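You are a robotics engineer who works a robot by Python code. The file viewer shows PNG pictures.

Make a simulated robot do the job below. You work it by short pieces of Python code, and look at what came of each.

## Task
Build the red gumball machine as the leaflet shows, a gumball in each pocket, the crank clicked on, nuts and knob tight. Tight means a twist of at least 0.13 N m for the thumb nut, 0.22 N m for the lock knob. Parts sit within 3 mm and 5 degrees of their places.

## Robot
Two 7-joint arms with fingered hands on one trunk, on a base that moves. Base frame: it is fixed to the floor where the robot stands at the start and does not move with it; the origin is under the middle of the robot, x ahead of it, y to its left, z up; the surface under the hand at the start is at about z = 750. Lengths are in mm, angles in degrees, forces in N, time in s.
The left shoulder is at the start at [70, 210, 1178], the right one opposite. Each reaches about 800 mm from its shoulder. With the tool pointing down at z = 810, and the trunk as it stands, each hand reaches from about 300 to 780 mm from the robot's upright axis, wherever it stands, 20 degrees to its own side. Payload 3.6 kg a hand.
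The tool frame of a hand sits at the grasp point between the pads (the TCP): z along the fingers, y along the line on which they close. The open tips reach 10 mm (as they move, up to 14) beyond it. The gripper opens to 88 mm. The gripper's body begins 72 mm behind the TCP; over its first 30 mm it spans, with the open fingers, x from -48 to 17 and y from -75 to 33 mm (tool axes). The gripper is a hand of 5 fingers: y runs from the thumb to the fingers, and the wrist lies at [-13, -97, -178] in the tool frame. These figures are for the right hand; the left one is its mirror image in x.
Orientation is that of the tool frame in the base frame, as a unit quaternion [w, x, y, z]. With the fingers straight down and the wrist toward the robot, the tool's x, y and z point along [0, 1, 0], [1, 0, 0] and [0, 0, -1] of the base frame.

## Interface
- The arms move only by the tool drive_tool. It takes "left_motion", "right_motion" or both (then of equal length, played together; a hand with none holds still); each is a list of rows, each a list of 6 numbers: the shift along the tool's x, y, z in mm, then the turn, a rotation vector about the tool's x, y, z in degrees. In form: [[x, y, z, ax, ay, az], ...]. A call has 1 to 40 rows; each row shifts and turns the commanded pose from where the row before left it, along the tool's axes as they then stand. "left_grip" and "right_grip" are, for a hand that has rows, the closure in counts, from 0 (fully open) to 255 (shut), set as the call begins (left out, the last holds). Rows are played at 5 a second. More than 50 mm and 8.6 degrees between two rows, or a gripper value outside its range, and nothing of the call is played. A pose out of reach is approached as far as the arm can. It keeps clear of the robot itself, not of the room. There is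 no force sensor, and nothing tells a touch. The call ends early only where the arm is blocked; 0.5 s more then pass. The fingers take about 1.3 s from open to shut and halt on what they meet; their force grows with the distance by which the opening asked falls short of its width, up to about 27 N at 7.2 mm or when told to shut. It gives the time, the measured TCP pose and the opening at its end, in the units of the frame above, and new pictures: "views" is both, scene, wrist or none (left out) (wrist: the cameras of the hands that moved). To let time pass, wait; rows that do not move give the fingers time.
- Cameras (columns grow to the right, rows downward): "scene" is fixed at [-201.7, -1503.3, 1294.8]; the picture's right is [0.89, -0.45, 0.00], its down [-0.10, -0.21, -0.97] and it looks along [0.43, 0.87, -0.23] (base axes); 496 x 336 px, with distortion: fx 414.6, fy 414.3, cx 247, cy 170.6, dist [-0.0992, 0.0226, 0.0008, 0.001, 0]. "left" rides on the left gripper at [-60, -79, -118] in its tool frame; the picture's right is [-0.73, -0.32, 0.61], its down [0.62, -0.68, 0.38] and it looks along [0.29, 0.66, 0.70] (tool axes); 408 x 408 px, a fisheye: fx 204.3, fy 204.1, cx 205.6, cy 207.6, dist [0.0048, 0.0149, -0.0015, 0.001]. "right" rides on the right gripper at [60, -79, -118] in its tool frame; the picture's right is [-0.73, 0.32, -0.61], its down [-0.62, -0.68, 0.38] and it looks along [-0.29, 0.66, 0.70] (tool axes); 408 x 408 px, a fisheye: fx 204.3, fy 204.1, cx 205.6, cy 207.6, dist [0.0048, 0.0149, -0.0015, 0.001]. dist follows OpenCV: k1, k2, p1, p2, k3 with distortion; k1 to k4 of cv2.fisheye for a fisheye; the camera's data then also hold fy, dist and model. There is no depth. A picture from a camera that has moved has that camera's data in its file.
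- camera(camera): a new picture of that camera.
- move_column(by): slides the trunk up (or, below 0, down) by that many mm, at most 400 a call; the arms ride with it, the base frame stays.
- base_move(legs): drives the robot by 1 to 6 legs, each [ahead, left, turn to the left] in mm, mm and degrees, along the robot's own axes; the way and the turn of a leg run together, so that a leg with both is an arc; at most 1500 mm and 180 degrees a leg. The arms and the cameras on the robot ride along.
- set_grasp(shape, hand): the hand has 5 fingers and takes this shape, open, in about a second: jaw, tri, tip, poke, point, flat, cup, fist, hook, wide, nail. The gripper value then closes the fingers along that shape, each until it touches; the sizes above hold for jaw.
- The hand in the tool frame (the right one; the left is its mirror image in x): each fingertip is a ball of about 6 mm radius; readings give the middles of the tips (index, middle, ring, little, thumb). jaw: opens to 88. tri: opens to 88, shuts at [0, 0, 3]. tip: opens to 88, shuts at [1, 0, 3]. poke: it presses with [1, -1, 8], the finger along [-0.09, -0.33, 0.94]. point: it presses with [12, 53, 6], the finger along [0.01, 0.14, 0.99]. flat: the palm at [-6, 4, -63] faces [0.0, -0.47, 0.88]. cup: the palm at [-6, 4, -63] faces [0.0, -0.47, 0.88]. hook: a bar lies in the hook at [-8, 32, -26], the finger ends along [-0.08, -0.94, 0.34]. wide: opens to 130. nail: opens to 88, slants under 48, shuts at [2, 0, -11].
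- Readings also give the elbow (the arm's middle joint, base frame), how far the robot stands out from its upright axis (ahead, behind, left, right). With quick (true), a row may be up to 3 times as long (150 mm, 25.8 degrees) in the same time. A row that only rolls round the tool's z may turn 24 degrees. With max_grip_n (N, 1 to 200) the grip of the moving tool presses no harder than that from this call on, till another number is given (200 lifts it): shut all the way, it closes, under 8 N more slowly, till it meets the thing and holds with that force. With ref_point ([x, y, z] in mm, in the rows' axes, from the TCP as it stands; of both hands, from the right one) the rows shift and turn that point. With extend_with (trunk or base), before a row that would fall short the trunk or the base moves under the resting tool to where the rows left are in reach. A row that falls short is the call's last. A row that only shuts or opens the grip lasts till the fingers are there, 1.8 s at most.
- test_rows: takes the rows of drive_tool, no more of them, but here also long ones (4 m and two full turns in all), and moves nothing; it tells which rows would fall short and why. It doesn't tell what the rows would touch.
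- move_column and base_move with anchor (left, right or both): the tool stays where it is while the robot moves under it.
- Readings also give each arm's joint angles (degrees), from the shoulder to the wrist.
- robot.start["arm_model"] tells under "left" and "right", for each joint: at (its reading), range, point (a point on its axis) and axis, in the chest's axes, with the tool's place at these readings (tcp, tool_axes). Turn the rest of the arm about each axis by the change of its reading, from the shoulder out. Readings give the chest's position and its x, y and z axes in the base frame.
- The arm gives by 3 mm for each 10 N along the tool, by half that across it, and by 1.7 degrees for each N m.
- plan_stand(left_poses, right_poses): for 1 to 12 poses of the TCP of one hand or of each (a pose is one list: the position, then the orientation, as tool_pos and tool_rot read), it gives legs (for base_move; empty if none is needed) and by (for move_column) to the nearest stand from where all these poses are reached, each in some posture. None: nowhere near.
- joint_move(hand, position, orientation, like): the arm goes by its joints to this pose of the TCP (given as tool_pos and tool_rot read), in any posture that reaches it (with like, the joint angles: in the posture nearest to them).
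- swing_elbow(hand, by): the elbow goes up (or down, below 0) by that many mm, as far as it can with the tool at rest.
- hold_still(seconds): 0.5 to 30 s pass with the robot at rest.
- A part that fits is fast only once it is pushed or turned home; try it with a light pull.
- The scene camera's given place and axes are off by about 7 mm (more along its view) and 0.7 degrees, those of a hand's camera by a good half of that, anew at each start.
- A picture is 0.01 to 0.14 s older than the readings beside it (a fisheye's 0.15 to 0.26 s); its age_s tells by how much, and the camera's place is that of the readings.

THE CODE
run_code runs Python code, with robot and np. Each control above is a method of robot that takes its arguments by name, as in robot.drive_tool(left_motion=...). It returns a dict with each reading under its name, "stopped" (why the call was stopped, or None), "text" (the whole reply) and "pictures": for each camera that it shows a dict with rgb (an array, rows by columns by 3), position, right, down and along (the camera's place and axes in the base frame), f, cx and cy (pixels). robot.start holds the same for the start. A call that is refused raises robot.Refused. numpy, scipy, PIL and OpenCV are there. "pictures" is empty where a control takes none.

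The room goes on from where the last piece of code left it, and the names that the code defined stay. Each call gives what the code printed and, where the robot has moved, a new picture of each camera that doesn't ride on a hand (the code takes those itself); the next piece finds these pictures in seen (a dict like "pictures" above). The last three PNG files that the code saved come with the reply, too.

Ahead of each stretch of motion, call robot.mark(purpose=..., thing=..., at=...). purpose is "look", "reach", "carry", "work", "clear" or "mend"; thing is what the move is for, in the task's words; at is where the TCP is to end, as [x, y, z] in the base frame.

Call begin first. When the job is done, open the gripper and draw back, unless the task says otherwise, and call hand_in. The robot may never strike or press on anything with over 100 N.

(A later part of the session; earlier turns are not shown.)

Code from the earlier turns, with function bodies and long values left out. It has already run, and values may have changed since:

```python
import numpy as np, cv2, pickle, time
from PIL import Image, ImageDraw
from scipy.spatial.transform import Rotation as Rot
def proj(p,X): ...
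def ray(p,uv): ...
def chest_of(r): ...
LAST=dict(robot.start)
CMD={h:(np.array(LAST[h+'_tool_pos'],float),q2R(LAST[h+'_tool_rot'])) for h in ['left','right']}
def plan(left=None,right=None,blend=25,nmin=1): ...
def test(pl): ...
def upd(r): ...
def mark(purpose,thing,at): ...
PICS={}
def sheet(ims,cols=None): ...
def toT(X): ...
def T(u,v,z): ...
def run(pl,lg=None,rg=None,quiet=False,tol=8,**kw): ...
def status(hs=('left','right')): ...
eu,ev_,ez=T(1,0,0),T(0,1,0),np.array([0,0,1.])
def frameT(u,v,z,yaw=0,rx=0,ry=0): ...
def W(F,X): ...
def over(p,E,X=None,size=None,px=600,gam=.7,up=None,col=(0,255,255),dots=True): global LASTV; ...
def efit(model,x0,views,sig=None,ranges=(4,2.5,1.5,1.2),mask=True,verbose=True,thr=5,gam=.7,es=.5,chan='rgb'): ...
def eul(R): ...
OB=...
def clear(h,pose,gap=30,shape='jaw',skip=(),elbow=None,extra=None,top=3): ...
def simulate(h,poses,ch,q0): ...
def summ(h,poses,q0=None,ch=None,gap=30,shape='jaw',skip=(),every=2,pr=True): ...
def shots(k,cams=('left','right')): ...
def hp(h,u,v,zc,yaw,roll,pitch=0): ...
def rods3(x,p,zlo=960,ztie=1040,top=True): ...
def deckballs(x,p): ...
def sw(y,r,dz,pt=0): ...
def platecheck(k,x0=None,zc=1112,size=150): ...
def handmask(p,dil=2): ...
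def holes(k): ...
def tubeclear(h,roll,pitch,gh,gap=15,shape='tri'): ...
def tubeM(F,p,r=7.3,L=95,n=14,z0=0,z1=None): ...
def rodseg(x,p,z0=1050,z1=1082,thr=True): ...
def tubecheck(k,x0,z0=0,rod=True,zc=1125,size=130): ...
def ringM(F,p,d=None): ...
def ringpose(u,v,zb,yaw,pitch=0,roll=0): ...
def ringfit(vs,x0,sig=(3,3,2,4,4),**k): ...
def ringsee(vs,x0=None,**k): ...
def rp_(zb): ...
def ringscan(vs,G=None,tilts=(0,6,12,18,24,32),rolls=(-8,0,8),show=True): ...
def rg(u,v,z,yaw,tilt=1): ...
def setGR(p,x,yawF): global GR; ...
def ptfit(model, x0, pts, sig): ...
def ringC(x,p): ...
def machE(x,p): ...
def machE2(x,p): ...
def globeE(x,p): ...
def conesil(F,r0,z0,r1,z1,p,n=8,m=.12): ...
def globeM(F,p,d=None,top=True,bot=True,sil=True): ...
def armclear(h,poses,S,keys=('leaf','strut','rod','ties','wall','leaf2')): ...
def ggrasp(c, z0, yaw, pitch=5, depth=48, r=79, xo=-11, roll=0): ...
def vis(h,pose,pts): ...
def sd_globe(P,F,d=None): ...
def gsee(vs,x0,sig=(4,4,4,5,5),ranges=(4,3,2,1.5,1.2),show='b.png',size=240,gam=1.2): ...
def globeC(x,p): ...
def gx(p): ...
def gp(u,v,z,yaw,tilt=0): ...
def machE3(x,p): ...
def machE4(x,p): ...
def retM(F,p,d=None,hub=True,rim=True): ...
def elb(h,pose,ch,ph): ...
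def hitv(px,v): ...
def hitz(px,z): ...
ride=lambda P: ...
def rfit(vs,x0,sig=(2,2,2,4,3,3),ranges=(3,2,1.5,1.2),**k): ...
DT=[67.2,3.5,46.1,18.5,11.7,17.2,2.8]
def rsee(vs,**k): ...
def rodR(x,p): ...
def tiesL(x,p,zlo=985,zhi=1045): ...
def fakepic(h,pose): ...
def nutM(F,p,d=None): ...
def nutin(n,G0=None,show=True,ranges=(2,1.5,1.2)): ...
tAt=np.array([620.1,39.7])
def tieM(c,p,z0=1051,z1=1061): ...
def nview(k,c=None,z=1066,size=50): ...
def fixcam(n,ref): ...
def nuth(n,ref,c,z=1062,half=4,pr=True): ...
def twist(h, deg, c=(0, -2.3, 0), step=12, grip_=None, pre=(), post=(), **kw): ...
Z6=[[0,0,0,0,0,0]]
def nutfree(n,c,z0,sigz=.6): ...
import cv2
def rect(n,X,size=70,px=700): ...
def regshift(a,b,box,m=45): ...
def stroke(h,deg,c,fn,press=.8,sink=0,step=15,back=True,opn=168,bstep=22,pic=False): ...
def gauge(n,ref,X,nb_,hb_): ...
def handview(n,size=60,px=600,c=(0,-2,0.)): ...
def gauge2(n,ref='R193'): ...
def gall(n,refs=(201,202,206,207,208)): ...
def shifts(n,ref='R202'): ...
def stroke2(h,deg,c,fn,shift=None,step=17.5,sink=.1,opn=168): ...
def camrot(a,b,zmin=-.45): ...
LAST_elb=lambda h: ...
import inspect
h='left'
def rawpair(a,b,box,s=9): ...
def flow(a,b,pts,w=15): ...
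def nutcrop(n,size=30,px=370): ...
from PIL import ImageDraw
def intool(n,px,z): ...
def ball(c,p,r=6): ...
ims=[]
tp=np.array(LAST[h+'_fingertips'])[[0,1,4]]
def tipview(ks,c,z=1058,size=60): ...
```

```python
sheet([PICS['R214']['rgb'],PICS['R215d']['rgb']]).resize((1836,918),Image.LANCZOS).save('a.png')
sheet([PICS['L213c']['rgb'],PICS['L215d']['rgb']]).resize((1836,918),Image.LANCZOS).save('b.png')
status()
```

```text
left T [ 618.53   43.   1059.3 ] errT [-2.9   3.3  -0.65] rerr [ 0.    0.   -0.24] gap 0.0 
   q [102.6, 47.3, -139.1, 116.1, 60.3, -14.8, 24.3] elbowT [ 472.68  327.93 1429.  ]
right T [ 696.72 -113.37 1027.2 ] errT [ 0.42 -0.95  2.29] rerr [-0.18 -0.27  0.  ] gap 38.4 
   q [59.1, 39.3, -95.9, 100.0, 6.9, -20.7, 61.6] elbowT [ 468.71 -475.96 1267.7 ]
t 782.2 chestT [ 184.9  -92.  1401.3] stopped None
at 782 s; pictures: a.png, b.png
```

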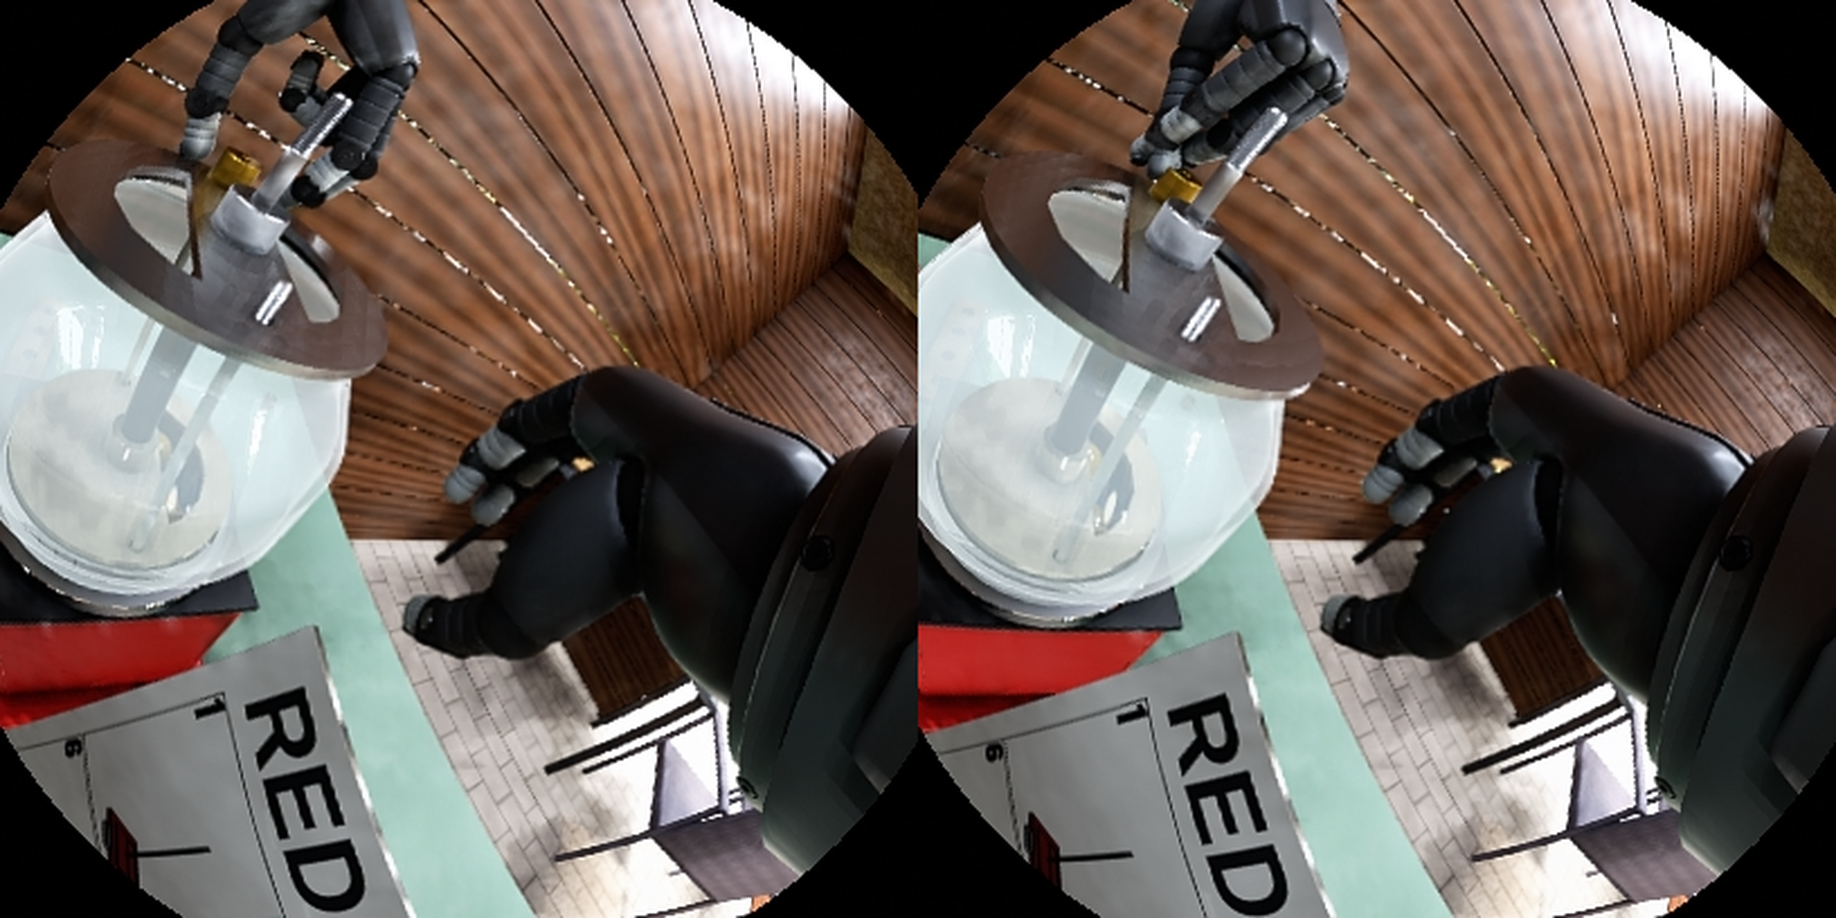

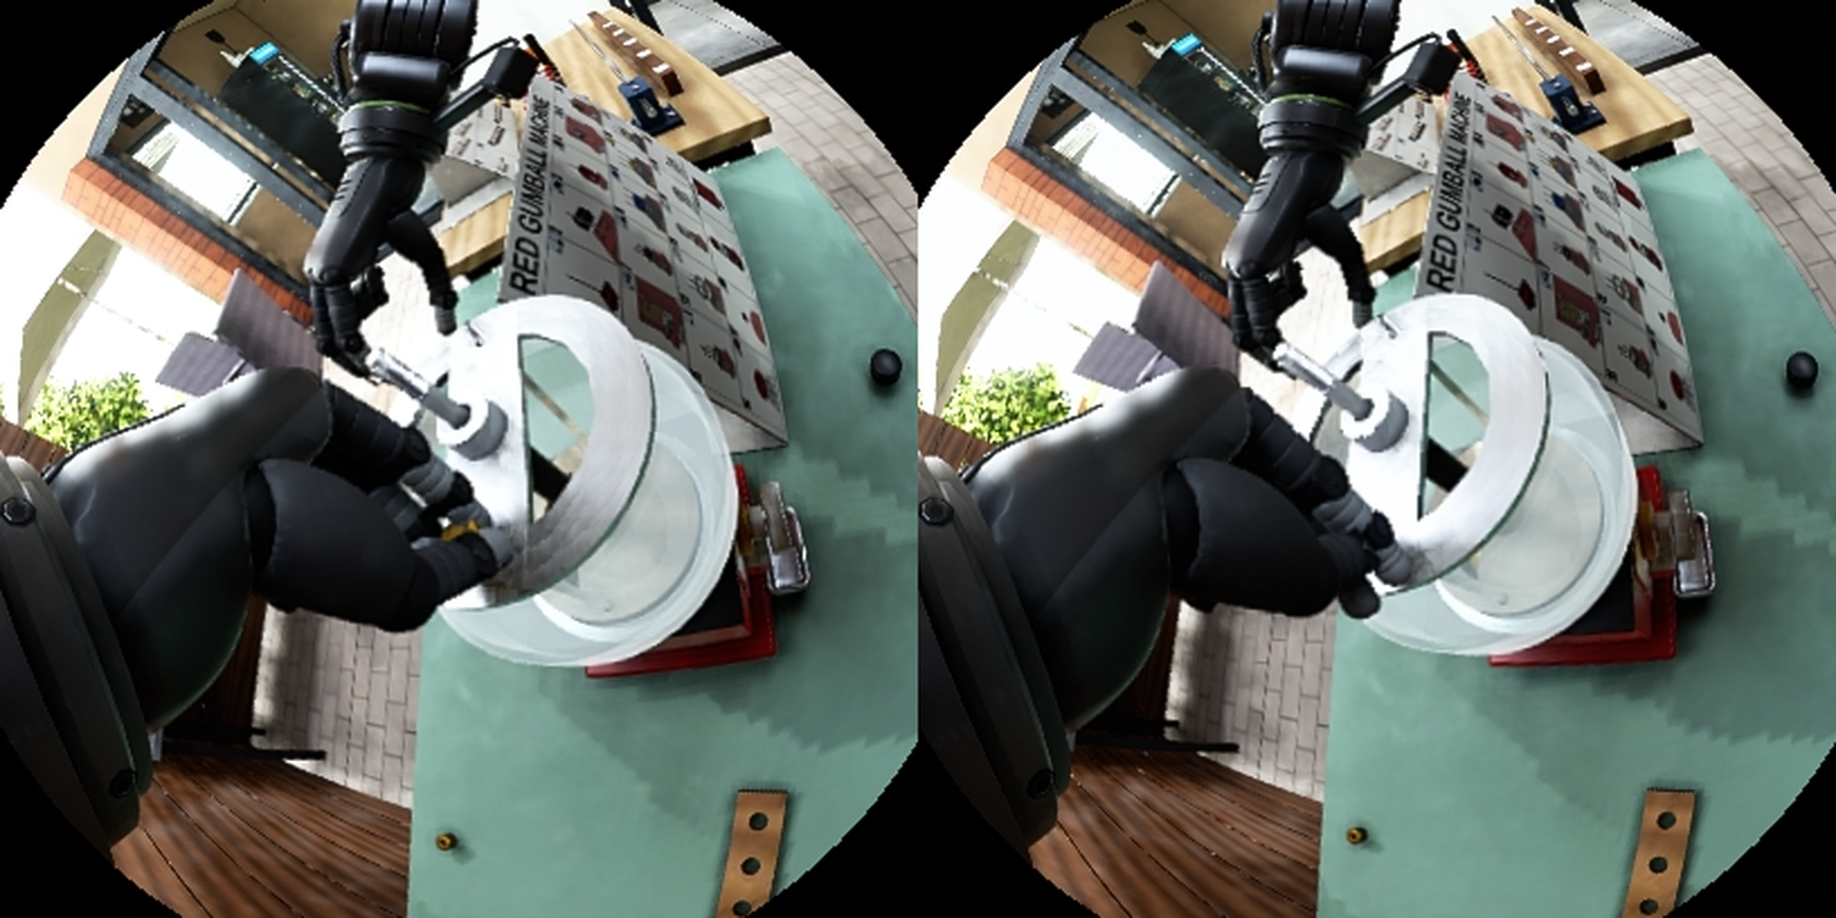

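```python
ks=[k for k in PICS if k[0]=='L' and k[1:4].isdigit() and 186<=int(k[1:4])<=215]
for k in ks:
    p=PICS[k]; P,R=p['tool']; Pc,Rc=p['cmd']; t=np.array(p['tips'])[[0,1,4]]
    print(k.ljust(6),'yaw %6.1f'%eul(Rc)[0],'z %.1f'%Pc[2],'err tool',(Rc.T@(P-Pc)).round(1),'rot',np.degrees(Rot.from_matrix(Rc.T@R).as_rotvec()).round(2) if 'Rot' in globals() else '', t.round(0).astype(int).tolist())
```

```text
L186   yaw  -15.0 z 1076.5 err tool [-1.  -0.8 -1. ] rot [-0.23 -0.25  0.13] [[-7, 10, 2], [8, 8, 3], [0, -15, 2]]
L187   yaw  -15.0 z 1070.5 err tool [-1.5 -0.4 -0.2] rot [-0.16 -0.17  0.13] [[-7, 10, 2], [8, 8, 3], [0, -15, 2]]
L188   yaw  -15.0 z 1067.0 err tool [-1.  -1.7  0.8] rot [-0.07 -0.25  0.13] [[-7, 10, 2], [8, 8, 3], [0, -15, 2]]
L189   yaw  -15.0 z 1063.5 err tool [-0.6 -1.4 -0.7] rot [-0.16 -0.17  0.13] [[-8, 8, 3], [8, 8, 3], [-1, -16, 2]]
L190   yaw  -62.0 z 1062.7 err tool [-1.4  0.1 -1.3] rot [ 0.21  0.09 -0.04] [[-8, 8, 3], [8, 8, 2], [0, -14, 2]]
L191   yaw   25.0 z 1062.7 err tool [-0.7 -1.4  0.3] rot [ 0.11 -0.04  0.15] [[-8, 20, 3], [8, 20, 3], [0, -23, 2]]
L192   yaw   25.0 z 1062.7 err tool [-1.1 -2.  -0.6] rot [ 0.11 -0.04  0.15] [[-8, 21, 3], [7, 22, 4], [0, -22, 2]]
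L193   yaw   25.0 z 1062.7 err tool [-0.3 -0.9  0.3] rot [ 0.04  0.11 -0.07] [[-7, 20, 3], [8, 21, 3], [-1, -21, 1]]
L194p  yaw   25.0 z 1065.3 err tool [-0.7 -1.8  1.8] rot [ 0.04  0.11 -0.07] [[-7, 8, 3], [7, 8, 3], [-1, -16, 2]]
L194   yaw   25.0 z 1062.5 err tool [-0.9 -2.1 -0.3] rot [-0.15 -0.06  0.14] [[-7, 21, 3], [7, 21, 3], [0, -22, 3]]
L195   yaw   25.0 z 1062.3 err tool [-1.1 -2.6 -1.2] rot [-0.15 -0.06 -0.22] [[-8, 21, 4], [8, 21, 2], [1, -21, 1]]
L196   yaw   25.0 z 1062.2 err tool [-1.3 -1.8 -2. ] rot [ 0.06 -0.15  0.14] [[-7, 21, 3], [7, 21, 3], [0, -22, 3]]
L197   yaw   25.0 z 1062.0 err tool [-0.6 -1.9 -1. ] rot [ 0.    0.   -0.07] [[-8, 22, 2], [6, 21, 4], [1, -22, 3]]
L198   yaw   25.0 z 1061.8 err tool [-1.3 -1.4 -1.4] rot [-0.21  0.09  0.19] [[-7, 21, 3], [8, 20, 4], [1, -21, 2]]
L199   yaw   25.0 z 1061.6 err tool [-0.3 -1.7 -0.5] rot [-0.15 -0.06  0.04] [[-7, 22, 4], [6, 20, 3], [1, -22, 3]]
L200   yaw   25.0 z 1061.4 err tool [-0.2 -1.8  0.4] rot [-0.24 -0.27 -0.11] [[-8, 20, 4], [6, 21, 3], [0, -22, 3]]
L201   yaw   25.0 z 1061.2 err tool [ 0.1 -1.2 -1.4] rot [ 0.02 -0.26  0.04] [[-7, 21, 3], [7, 21, 3], [-1, -22, 2]]
L202   yaw   25.0 z 1061.0 err tool [-0.4 -0.9 -1.6] rot [-0.3  -0.12 -0.07] [[-8, 20, 3], [7, 21, 3], [0, -22, 1]]
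L203c  yaw  -62.0 z 1061.0 err tool [-3.3 -0.7 -0.6] rot [-0.1  -0.05  0.11] [[-7, 8, 4], [8, 8, 3], [0, -14, 2]]
L203   yaw   25.0 z 1060.9 err tool [-1.5 -1.6 -1.4] rot [-0.26 -0.02 -0.22] [[-7, 21, 4], [8, 22, 3], [-2, -21, 2]]
L204c  yaw  -62.0 z 1060.9 err tool [-2.1  0.2 -0.7] rot [-0.2   0.16 -0.04] [[-8, 9, 3], [8, 10, 2], [0, -14, 1]]
L204   yaw   25.0 z 1060.8 err tool [-1.2 -2.5 -1.3] rot [-0.36  0.03 -0.07] [[-6, 21, 4], [8, 22, 3], [0, -21, 3]]
L205c  yaw  -62.0 z 1060.8 err tool [-3.6  0.4 -0.3] rot [0.06 0.15 0.21] [[-9, 7, 3], [7, 10, 3], [-2, -12, 2]]
L205   yaw   25.0 z 1060.7 err tool [-0.6 -1.3 -1.3] rot [-0.15 -0.06 -0.11] [[-7, 21, 5], [8, 21, 3], [0, -22, 3]]
L206b  yaw  -20.0 z 1060.7 err tool [-0.5 -1.5 -0.7] rot [-0.24 -0.24 -0.1 ] [[-8, 7, 3], [7, 10, 4], [1, -14, 2]]
L206c  yaw  -62.0 z 1060.7 err tool [-1.3 -0.1  0.3] rot [-0.21 -0.09  0.06] [[-9, 6, 3], [10, 8, 3], [0, -14, 2]]
L206   yaw   25.0 z 1060.7 err tool [-1.4 -1.4 -1.4] rot [ 0.02 -0.26 -0.11] [[-6, 21, 2], [8, 21, 2], [0, -22, 3]]
L207c  yaw  -62.0 z 1060.7 err tool [-1.6  0.2  0. ] rot [ 0.05 -0.1  -0.15] [[-7, 7, 3], [7, 12, 3], [1, -12, 2]]
L207   yaw   25.0 z 1060.7 err tool [-0.4 -1.8 -1.5] rot [-0.26 -0.02 -0.11] [[-7, 21, 3], [7, 20, 3], [2, -21, 2]]
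L208c  yaw  -62.0 z 1060.7 err tool [-3.3 -0.4  0.3] rot [0.16 0.2  0.32] [[-6, 6, 2], [9, 11, 3], [-1, -12, 2]]
L208   yaw   25.0 z 1060.7 err tool [-1.2 -0.6 -1.6] rot [ 0.11 -0.04 -0.22] [[-7, 20, 4], [7, 21, 3], [0, -22, 3]]
L209a  yaw   25.0 z 1060.7 err tool [-0.9 -3.6 -1. ] rot [ 0.06 -0.15 -0.07] [[-10, 7, 3], [11, 8, 2], [-1, -11, 2]]
L209b  yaw   -5.0 z 1060.7 err tool [-0.9 -3.  -0.3] rot [-0.02  0.16  0.12] [[-9, 7, 3], [7, 10, 4], [0, -10, 2]]
L209c  yaw  -35.0 z 1060.7 err tool [-0.6 -2.7 -0.2] rot [-0.53  0.32  0.02] [[-8, 9, 3], [8, 10, 2], [2, -11, 1]]
L209d  yaw  -62.0 z 1060.7 err tool [-0.8 -2.   0.1] rot [ 0.05 -0.1  -0.04] [[-8, 9, 3], [8, 10, 2], [1, -11, 2]]
L209   yaw   25.0 z 1060.7 err tool [-0.4 -0.1 -0.8] rot [-0.09 -0.21  0.04] [[-7, 20, 3], [8, 21, 3], [0, -22, 2]]
L210c  yaw  -62.0 z 1060.7 err tool [-0.1 -1.5  1. ] rot [-0.15  0.06 -0.15] [[-8, 5, 3], [8, 10, 3], [-5, -8, 1]]
L210   yaw   25.0 z 1060.5 err tool [-1.2 -1.3  0.1] rot [ 0.    0.   -0.11] [[-8, 22, 2], [8, 20, 3], [0, -22, 3]]
L211c  yaw  -62.0 z 1060.5 err tool [-0.7 -1.   0.2] rot [-0.05  0.1  -0.04] [[-7, 8, 2], [9, 9, 4], [-8, -7, 1]]
L211   yaw   25.0 z 1060.3 err tool [-0.1 -3.3 -2.1] rot [-0.13 -0.32 -0.11] [[-8, 20, 3], [7, 21, 4], [0, -22, 3]]
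L212c  yaw  -62.0 z 1060.3 err tool [ 1.5 -1.8 -0.2] rot [-0.3   0.12 -0.3 ] [[-7, 9, 4], [8, 6, 2], [-5, -8, 2]]
L212   yaw   25.0 z 1060.1 err tool [-0.5 -3.3 -0.1] rot [-0.19 -0.17  0.04] [[-7, 21, 4], [7, 21, 4], [0, -22, 3]]
L213c  yaw  -62.0 z 1060.1 err tool [-0.2 -0.8 -0.7] rot [-0.34  0.48  0.21] [[-9, 9, 3], [8, 0, 0], [-10, -5, 0]]
L213   yaw   25.0 z 1059.9 err tool [-1.6 -2.1 -2.4] rot [-0.11  0.04  0.29] [[-7, 20, 5], [7, 21, 4], [-1, -22, 2]]
L214c  yaw  -17.0 z 1059.9 err tool [ 1.3 -1.1 -1. ] rot [-0.49  0.15 -0.09] [[-8, 7, 5], [7, 3, 2], [-7, -11, 2]]
L214   yaw  -17.0 z 1059.9 err tool [-0.4 -1.8 -0.8] rot [-0.08 -0.08 -0.09] [[-6, 21, 4], [7, 21, 4], [0, -22, 3]]
L214b  yaw  -17.0 z 1059.9 err tool [-0.4 -1.8 -0.8] rot [-0.08 -0.08 -0.09] [[-6, 21, 4], [7, 21, 4], [0, -22, 3]]
L214d  yaw  -17.0 z 1059.9 err tool [-0.5 -1.8 -0.8] rot [-0.08 -0.08 -0.09] [[-6, 21, 4], [7, 21, 4], [0, -22, 3]]
L214e  yaw  -17.0 z 1059.9 err tool [-0.5 -1.8 -0.8] rot [-0.08 -0.08 -0.09] [[-6, 21, 4], [7, 21, 4], [0, -22, 3]]
L215c  yaw  -61.0 z 1059.9 err tool [-3.  -4.8 -0.7] rot [0.   0.   0.24] [[-6, -5, 1], [9, -11, -4], [0, 2, 0]]
L215d  yaw  -61.0 z 1059.9 err tool [-0.9 -4.3  0.6] rot [0.   0.   0.24] [[-4, -8, -1], [9, -13, -5], [0, 5, -1]]
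at 782 s; pictures: none, as the robot has not moved
```

```python
import time
ch=chest_of(LAST)
cA=np.array([625,35.]); cB=np.array([629,-64.])
for roll in (-50,-60,-70):
    ps=[hp('left',*cA,1057,y,roll) for y in (40,20,0,-20,-40,-60)]
    print(roll); print(simulate('left',ps,ch,[80,40,-100,120,40,-40,60]).round(0)); print([clear('left',p,gap=18,shape='jaw',top=2) for p in ps])
for roll in (50,60):
    ps=[hp('right',*cB,1057,y,roll) for y in (60,40,20,0,-20,-40)]
    print(roll); print(simulate('right',ps,ch,LAST['right_joint angles']).round(0)); print([clear('right',p,gap=18,shape='jaw',top=3) for p in ps])
```

```text
-50
[[  24.   54.  -71.  128.  -20.  -65.  146.    0.  343.  349. 1220.]
 [  30.   63.  -74.  124.  -13.  -38.  139.    0.  343.  376. 1262.]
 [  47.   66.  -88.  115.    3.  -12.  122.    0.  365.  384. 1298.]
 [  78.   59. -121.  103.   11.   13.  116.    0.  426.  366. 1350.]
 [  86.   48. -132.   89.    5.   36.  119.    0.  473.  330. 1368.]
 [  85.   37. -132.   73.   -2.   57.  118.    0.  508.  284. 1361.]]
[[(-5, 'globe'), (-5, 'ret')], [(-6, 'globe'), (-5, 'ret')], [(-9, 'globe'), (-5, 'ret')], [(-12, 'globe'), (-8, 'ret')], [(-12, 'globe'), (-8, 'ret')], [(-12, 'globe'), (-8, 'ret')]]
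-60
[[  12.   53.  -62.  125.  -33.  -55.  155.    0.  308.  347. 1204.]
 [  18.   62.  -64.  120.  -30.  -28.  154.    0.  317.  374. 1245.]
 [  30.   64.  -70.  110.  -26.   -0.  150.    0.  341.  380. 1268.]
 [  44.   60.  -79.   97.  -28.   26.  149.    0.  379.  368. 1277.]
 [  51.   51.  -82.   81.  -32.   51.  146.    0.  423.  338. 1271.]
 [  59.   39.  -86.   62.  -34.   74.  139.    0.  472.  288. 1269.]]
[[(-7, 'globe'), (-6, 'ret')], [(-9, 'globe'), (-6, 'ret')], [(-12, 'globe'), (-6, 'ret')], [(-15, 'globe'), (-6, 'ret')], [(-15, 'globe'), (-6, 'ret')], [(-15, 'globe'), (-6, 'ret')]]
-70
[[  -3.   47.  -47.  120.  -48.  -42.  163.    0.  260.  327. 1176.]
 [  -1.   54.  -42.  115.  -46.  -14.  164.    0.  270.  352. 1203.]
 [   6.   54.  -40.  104.  -46.   15.  164.    0.  294.  353. 1208.]
 [  18.   50.  -43.   90.  -46.   42.  161.    0.  338.  337. 1204.]
 [  32.   42.  -49.   72.  -48.   68.  157.    0.  396.  304. 1203.]
 [  71.   31. -120.   52.    0.   80.  127.    2.  507.  255. 1297.]]
[[(-10, 'globe'), (-7, 'ret')], [(-12, 'globe'), (-7, 'ret')], [(-15, 'globe'), (-7, 'ret')], [(-17, 'globe'), (-7, 'ret')], [(-17, 'globe'), (-7, 'ret')], [(-17, 'globe'), (-8, 'ret')]]
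50
[[  90.   12. -144.   71.   27.   46.  111.    0.  557. -349. 1380.]
 [  88.   24. -135.   89.   37.   21.  103.    0.  540. -412. 1373.]
 [  63.   40. -100.  103.   37.  -11.   90.    0.  476. -479. 1281.]
 [  34.   38.  -72.  113.   10.  -36.  104.    0.  405. -473. 1194.]
 [  20.   30.  -63.  117.  -12.  -57.  116.    0.  363. -433. 1144.]
 [  11.   17.  -59.  115.  -31.  -73.  122.    0.  326. -368. 1109.]]
[[(-12, 'globe'), (-8, 'ret'), (5, 'ties')], [(-8, 'globe'), (-6, 'ret'), (7, 'ties')], [(-5, 'ret'), (-2, 'globe'), (5, 'ties')], [(-5, 'ret'), (-2, 'globe'), (2, 'ties')], [(-5, 'ret'), (-1, 'globe'), (0, 'ties')], [(-3, 'ret'), (-1, 'ties'), (1, 'globe')]]
60
[[  85.   10. -144.   62.   28.   58.  116.    0.  554. -341. 1349.]
 [  85.   23. -136.   82.   39.   33.  106.    0.  540. -406. 1354.]
 [  63.   40. -104.   98.   52.    3.   80.    0.  476. -477. 1279.]
 [  18.   34.  -54.  110.   21.  -26.   85.    0.  351. -456. 1153.]
 [  -2.   17.  -39.  115.   -9.  -38.   93.    0.  265. -378. 1103.]
 [ -15.   -3.  -33.  114.  -39.  -41.  101.    0.  199. -273. 1100.]]
[[(-15, 'globe'), (-6, 'ret'), (5, 'ties')], [(-11, 'globe'), (-6, 'ret'), (7, 'ties')], [(-6, 'globe'), (-6, 'ret'), (5, 'ties')], [(-6, 'ret'), (-3, 'globe'), (2, 'ties')], [(-6, 'ret'), (-2, 'globe'), (0, 'ties')], [(-4, 'ret'), (-1, 'ties'), (0, 'globe')]]
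at 782 s; pictures: none, as the robot has not moved
```

```python
h='left'
PA0=hp(h,625,35+42,1057+32,15,-55)
mark('mend','thumb nut',PA0[0])
r=upd(robot.drive_tool(left_motion=[[0,-3,-2,0,0,0],[0,-2,-7,0,0,0],[0,0,-11,0,0,0]],left_grip=255,max_grip_n=2))
p,R=CMD[h]; CMD[h]=(p+R@np.array([0,-5,-20.]),R); status(); print(LAST['left_fingertips'])
shots(216)
pl=plan(left=[PA0]); summ(h,pl['left'],gap=40,shape='tri'); test(pl)
sheet([PICS['L216']['rgb'],PICS['R216']['rgb']]).resize((1836,918),Image.LANCZOS).save('a.png')
```

```text
left T [ 618.37   42.84 1081.3 ] errT [-0.64 -1.23  1.35] rerr [ 0.12 -0.1  -0.24] gap 0.0 
   q [104.7, 50.0, -137.6, 118.4, 67.0, -17.4, 17.8] elbowT [ 461.76  339.33 1437.8 ]
right T [ 697.07 -113.28 1026.1 ] errT [ 0.77 -0.86  1.19] rerr [-0.18 -0.27  0.  ] gap 38.4 
   q [58.6, 39.2, -95.7, 99.9, 6.5, -20.7, 61.6] elbowT [ 470.97 -476.44 1269.1 ]
t 783.4 chestT [ 186.01  -95.15 1403.4 ] stopped None
[[-5.6, -2.9, 2.1], [8.0, -7.1, -1.9], [21.3, -5.4, -49.9], [29.5, -5.8, -56.2], [0.6, 3.8, -0.9]]
left
[[ 103.61   51.38 -137.32  117.33   68.02  -15.43   18.92    0.    459.53  341.17 1431.55]
 [  97.7    58.08 -131.84  117.42   64.59  -13.27   28.28    0.06  434.94  362.72 1408.67]
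 [  87.84   64.45 -122.22  117.81   57.7   -12.07   40.82    0.09  407.14  379.95 1382.43]
 [  72.56   69.5  -107.22  118.53   46.54  -11.63   57.69    0.12  377.98  391.42 1355.6 ]
 [  51.98   72.26  -87.15  119.59   31.26  -12.12   79.      0.1   349.51  397.13 1330.39]
 [  30.     72.29  -65.91  120.96   15.46  -14.08  101.11    0.03  322.72  397.95 1307.13]
 [  11.75   69.92  -48.46  122.61    3.81  -17.67  119.2     0.02  297.6   394.44 1284.77]
 [   8.03   69.02  -44.91  123.06    1.76  -18.8   122.85    0.    291.53  392.88 1279.13]]
[((13, 0), 'rod'), ((17, 0), 'ret'), ((18, 0), 'ties'), ((26, 0), 'globe'), ((36, 0), 'spacer')]
14 rows: every row is in reach
left fingertips at the last pose, as now bent (base frame): [[561.0, 276.0, 1095.0], [552.0, 283.0, 1086.0], [527.0, 322.0, 1103.0], [521.0, 330.0, 1099.0], [563.0, 284.0, 1091.0]]
at 784 s; pictures: scene, a.png
```

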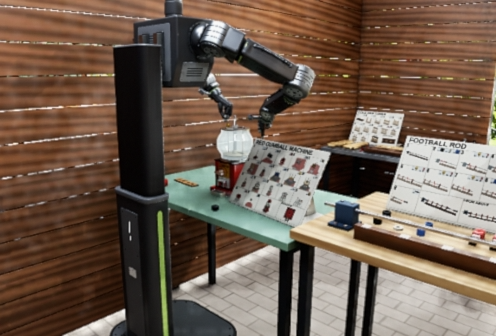

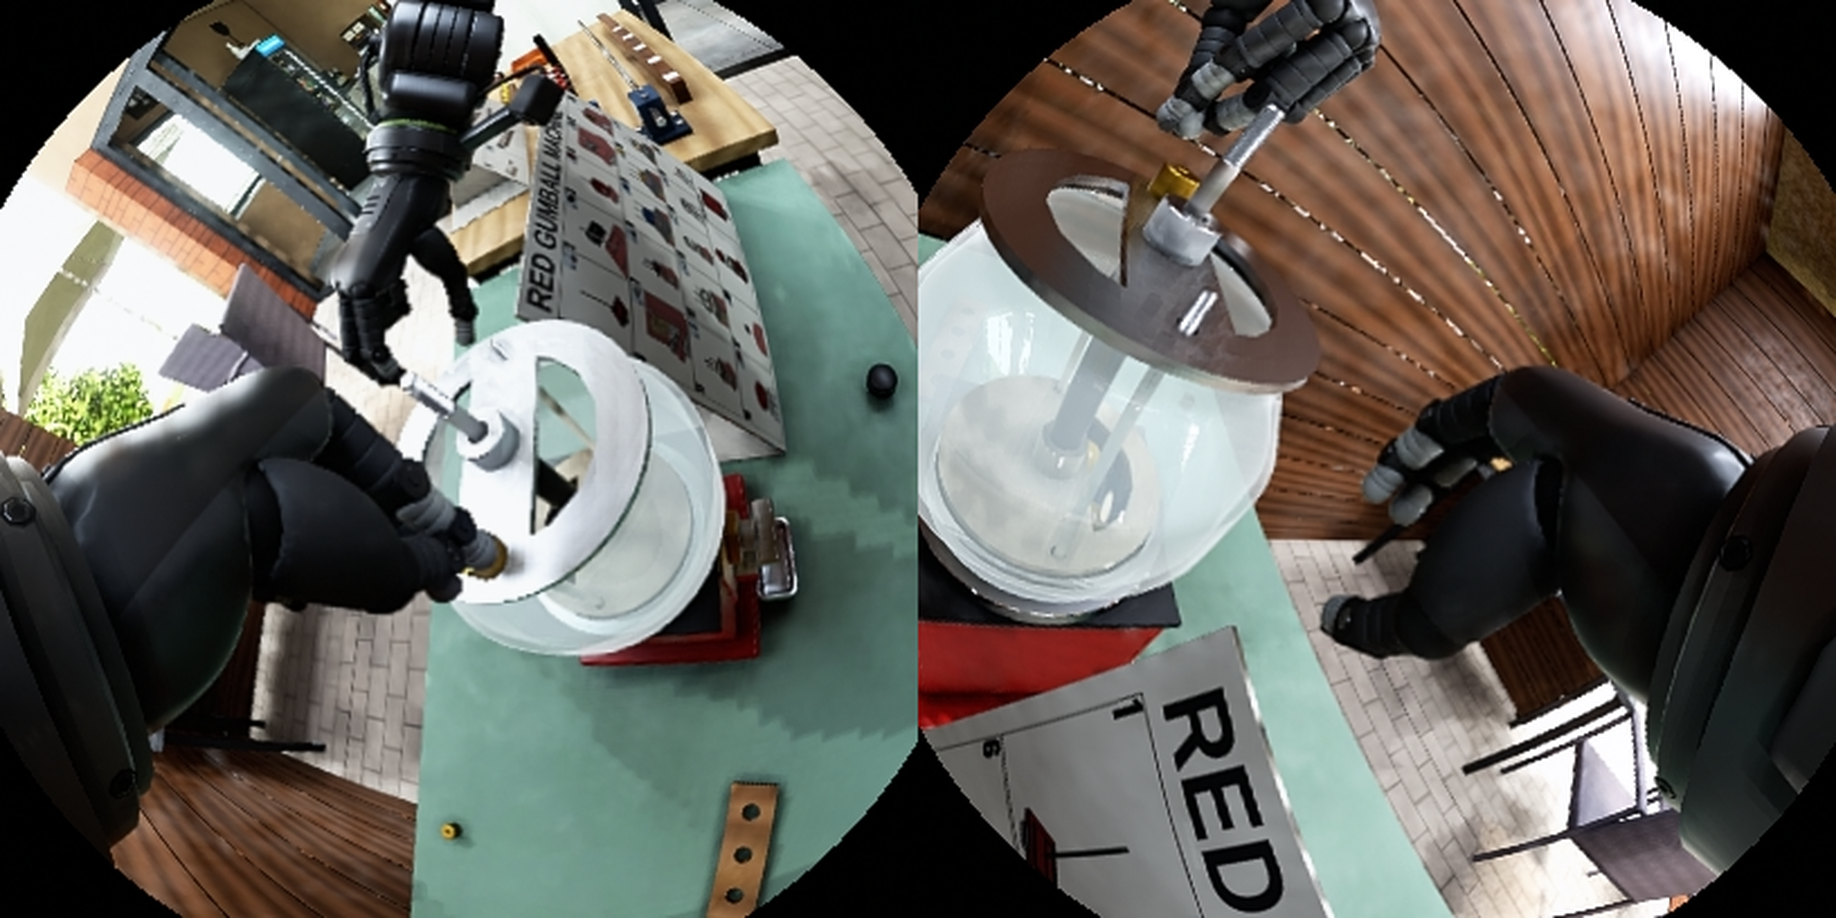

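```python
mark('reach','thumb nut',PA0[0])
run(pl,lg=100)
upd(robot.set_grasp(shape='tip',hand='left')); print(LAST['left_fingertips'])
shots(217)
sheet([PICS['L217']['rgb'],PICS['R217']['rgb']]).resize((1836,918),Image.LANCZOS).save('a.png')
print(DT)
```

```text
left T [ 622.87   79.22 1091.6 ] errT [-1.49 -0.15  0.88] rerr [ 0.26 -0.18 -0.1 ] gap 54.7 
   q [6.9, 69.2, -43.6, 124.4, 2.3, -19.7, 122.1] elbowT [ 290.92  396.43 1278.6 ]
t 787.6 chestT [ 185.66  -93.43 1401.2 ] stopped None
[[0.0, 49.0, 2.0], [7.8, -3.2, -36.7], [21.1, -5.7, -45.8], [30.3, -7.2, -52.1], [0.2, -50.3, 1.1]]
[67.2, 3.5, 46.1, 18.5, 11.7, 17.2, 2.8]
at 789 s; pictures: scene, a.png
```

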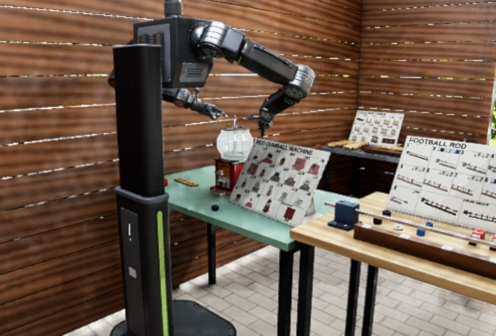

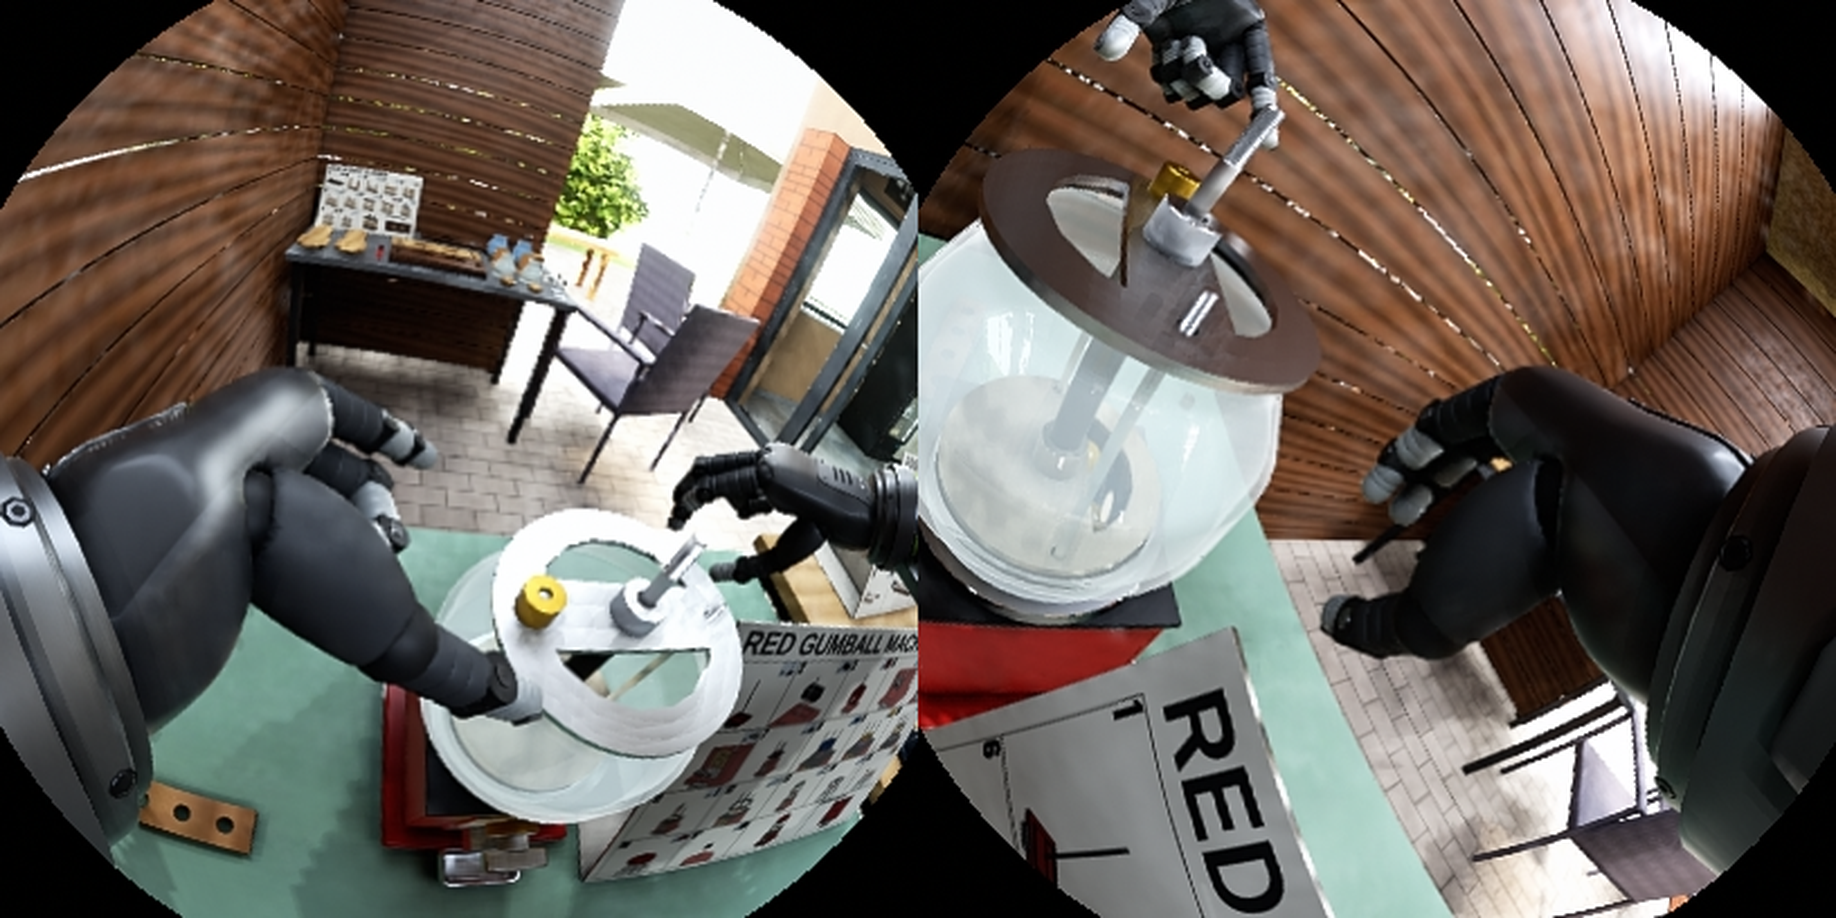

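```python
for n in ('L217','R217','L216','R216','R214','L214'): PICS[n]['mask']=handmask(PICS[n])
def topM(x,p):
    F=frameT(x[0],x[1],x[2],x[3]); a=toT(W(F,np.array([0,49.3,0.]))) 
    return retM(F,p)[:5]+retM(F,p)[7:]+rodseg(x,p,1066,1082)
try:
    x0=efit(topM,[622,-9.6,1046,2],['R214','L214'],sig=(5,5,3,3))
    x1=efit(topM,[626,-15,1046,2],['R217','L217','L216'],sig=(8,8,3,3),ranges=(7,4,2.5,1.5,1.2))
    sheet([over(n,topM(x1,PICS[n]),px=900) for n in ('L217','R217')]).save('a.png')
except Exception as e:
    import traceback; traceback.print_exc()
```

```text
x [ 621.12   -8.28 1046.2     3.13] 
 sd [0.05 0.05 0.06 0.21] 
 {'R214': (187, 0.31), 'L214': (172, 0.35)}
x [ 627.04  -12.2  1046.38   -2.84] 
 sd [0.05 0.06 0.06 0.23] 
 {'R217': (160, 0.29), 'L217': (189, 0.26), 'L216': (166, 0.36)}
at 789 s; pictures: a.png
```

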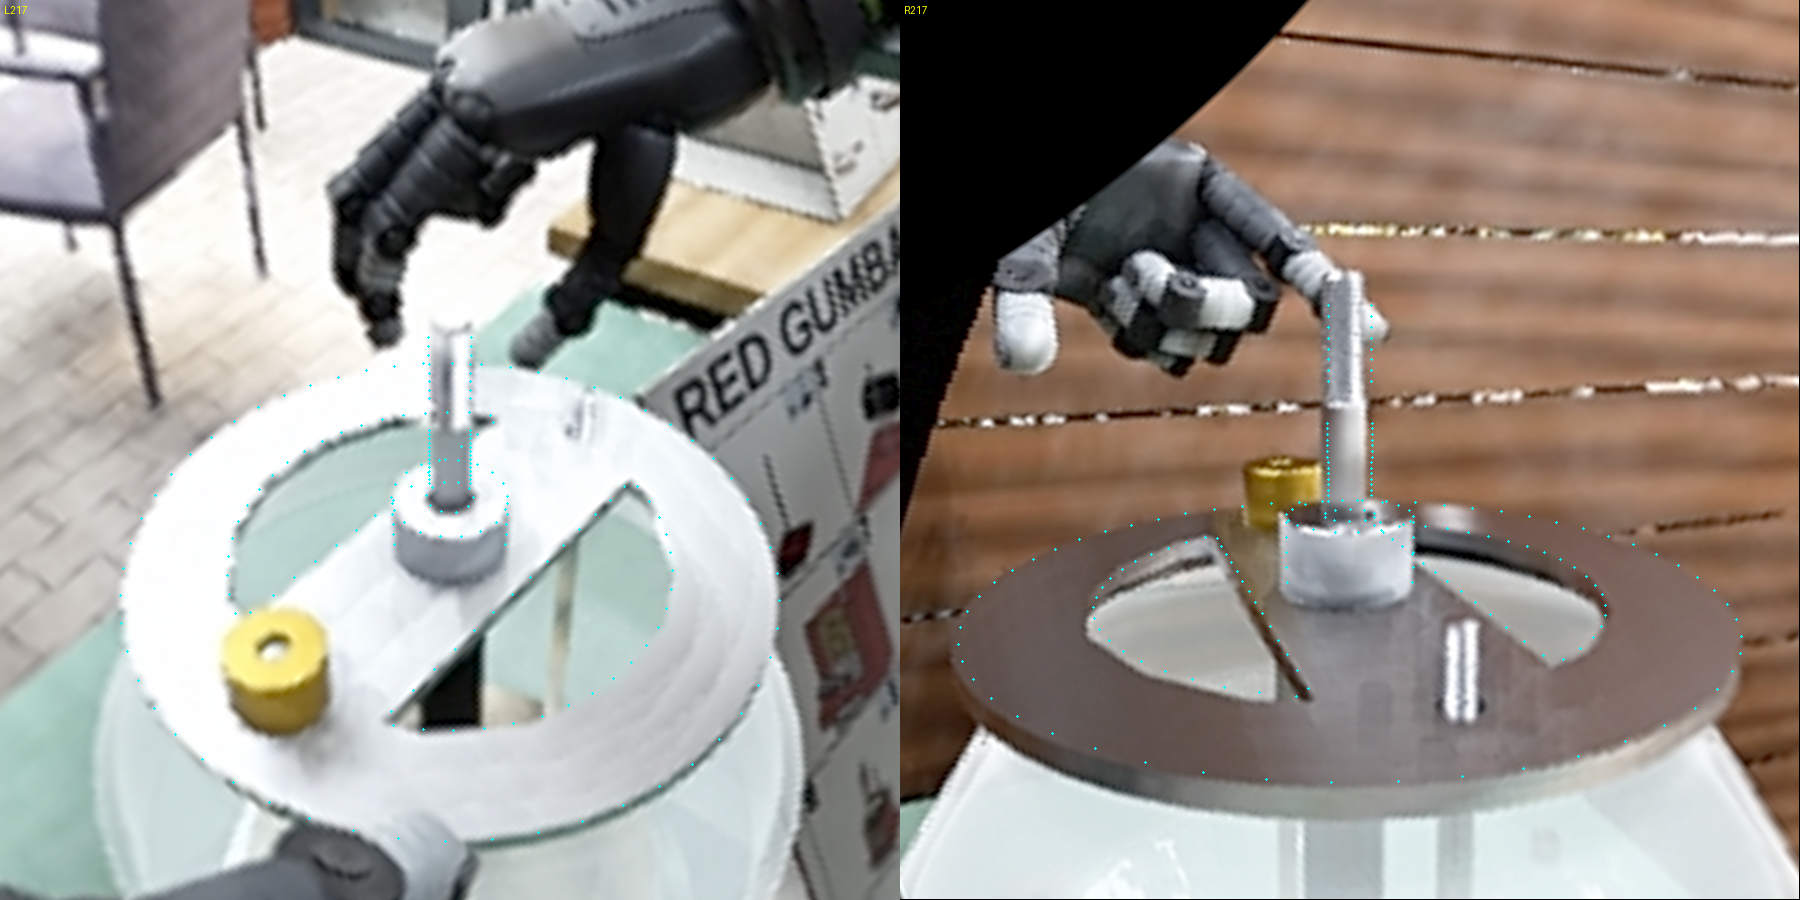

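```python
def topdown(n,c,z,size=260,px=900):
    p=PICS[n]; g=(np.arange(px)+.5)/px*size-size/2; V,U=np.meshgrid(-g,-g); X=(c[0]+U)[...,None]*eu+(c[1]+V)[...,None]*ev+z*ez
    uv=proj(p,X.reshape(-1,3)).reshape(px,px,2).astype(np.float32); im=cv2.remap(np.ascontiguousarray(p['rgb']),uv[...,0],uv[...,1],cv2.INTER_CUBIC)
    im=Image.fromarray((255*(im/255.)**.7).astype(np.uint8)); d=ImageDraw.Draw(im); d.text((4,4),n+' z %.0f'%z,fill=(255,255,0))
    for k in range(-int(size/2)//20*20,int(size/2)+1,20):
        q=(size/2-k)/size*px; d.line([(q,0),(q,10)],fill=(0,255,255)); d.text((q+2,12),str(int(c[1]+k)),fill=(0,255,255)); d.line([(0,q),(10,q)],fill=(0,255,255)); d.text((12,q),str(int(c[0]+k)),fill=(0,255,255))
    return im
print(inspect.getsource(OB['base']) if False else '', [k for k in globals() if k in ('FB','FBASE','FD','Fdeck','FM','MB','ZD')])
sheet([topdown('L216',(620,-10),765,px=620),topdown('L213c',(620,-10),765,px=620),topdown('L217',(620,-10),765,px=620),topdown('R217',(620,-10),895,px=620),topdown('R214',(620,-10),895,px=620),topdown('L217',(620,-10),895,px=620)],3).save('a.png')
```

```text
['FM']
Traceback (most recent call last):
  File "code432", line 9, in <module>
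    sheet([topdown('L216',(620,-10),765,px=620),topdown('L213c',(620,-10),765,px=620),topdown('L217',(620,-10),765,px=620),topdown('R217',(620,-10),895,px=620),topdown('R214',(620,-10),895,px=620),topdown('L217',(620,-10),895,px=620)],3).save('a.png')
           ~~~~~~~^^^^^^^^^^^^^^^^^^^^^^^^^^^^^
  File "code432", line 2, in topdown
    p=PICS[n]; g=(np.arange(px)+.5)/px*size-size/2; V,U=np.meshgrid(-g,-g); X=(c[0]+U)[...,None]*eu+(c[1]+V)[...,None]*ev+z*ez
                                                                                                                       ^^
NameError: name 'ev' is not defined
at 789 s; pictures: none, as the robot has not moved
```

```python
ev=T(0,1,0); eu_=T(1,0,0); print(eu,eu_,ez)
sheet([topdown('L216',(620,-10),765,px=620),topdown('L213c',(620,-10),765,px=620),topdown('L217',(620,-10),765,px=620),topdown('R217',(620,-10),895,px=620),topdown('R214',(620,-10),895,px=620),topdown('L217',(620,-10),895,px=620)],3).save('a.png')
```

```text
[0.94 0.33 0.  ] [0.94 0.33 0.  ] [0. 0. 1.]
at 789 s; pictures: a.png
```

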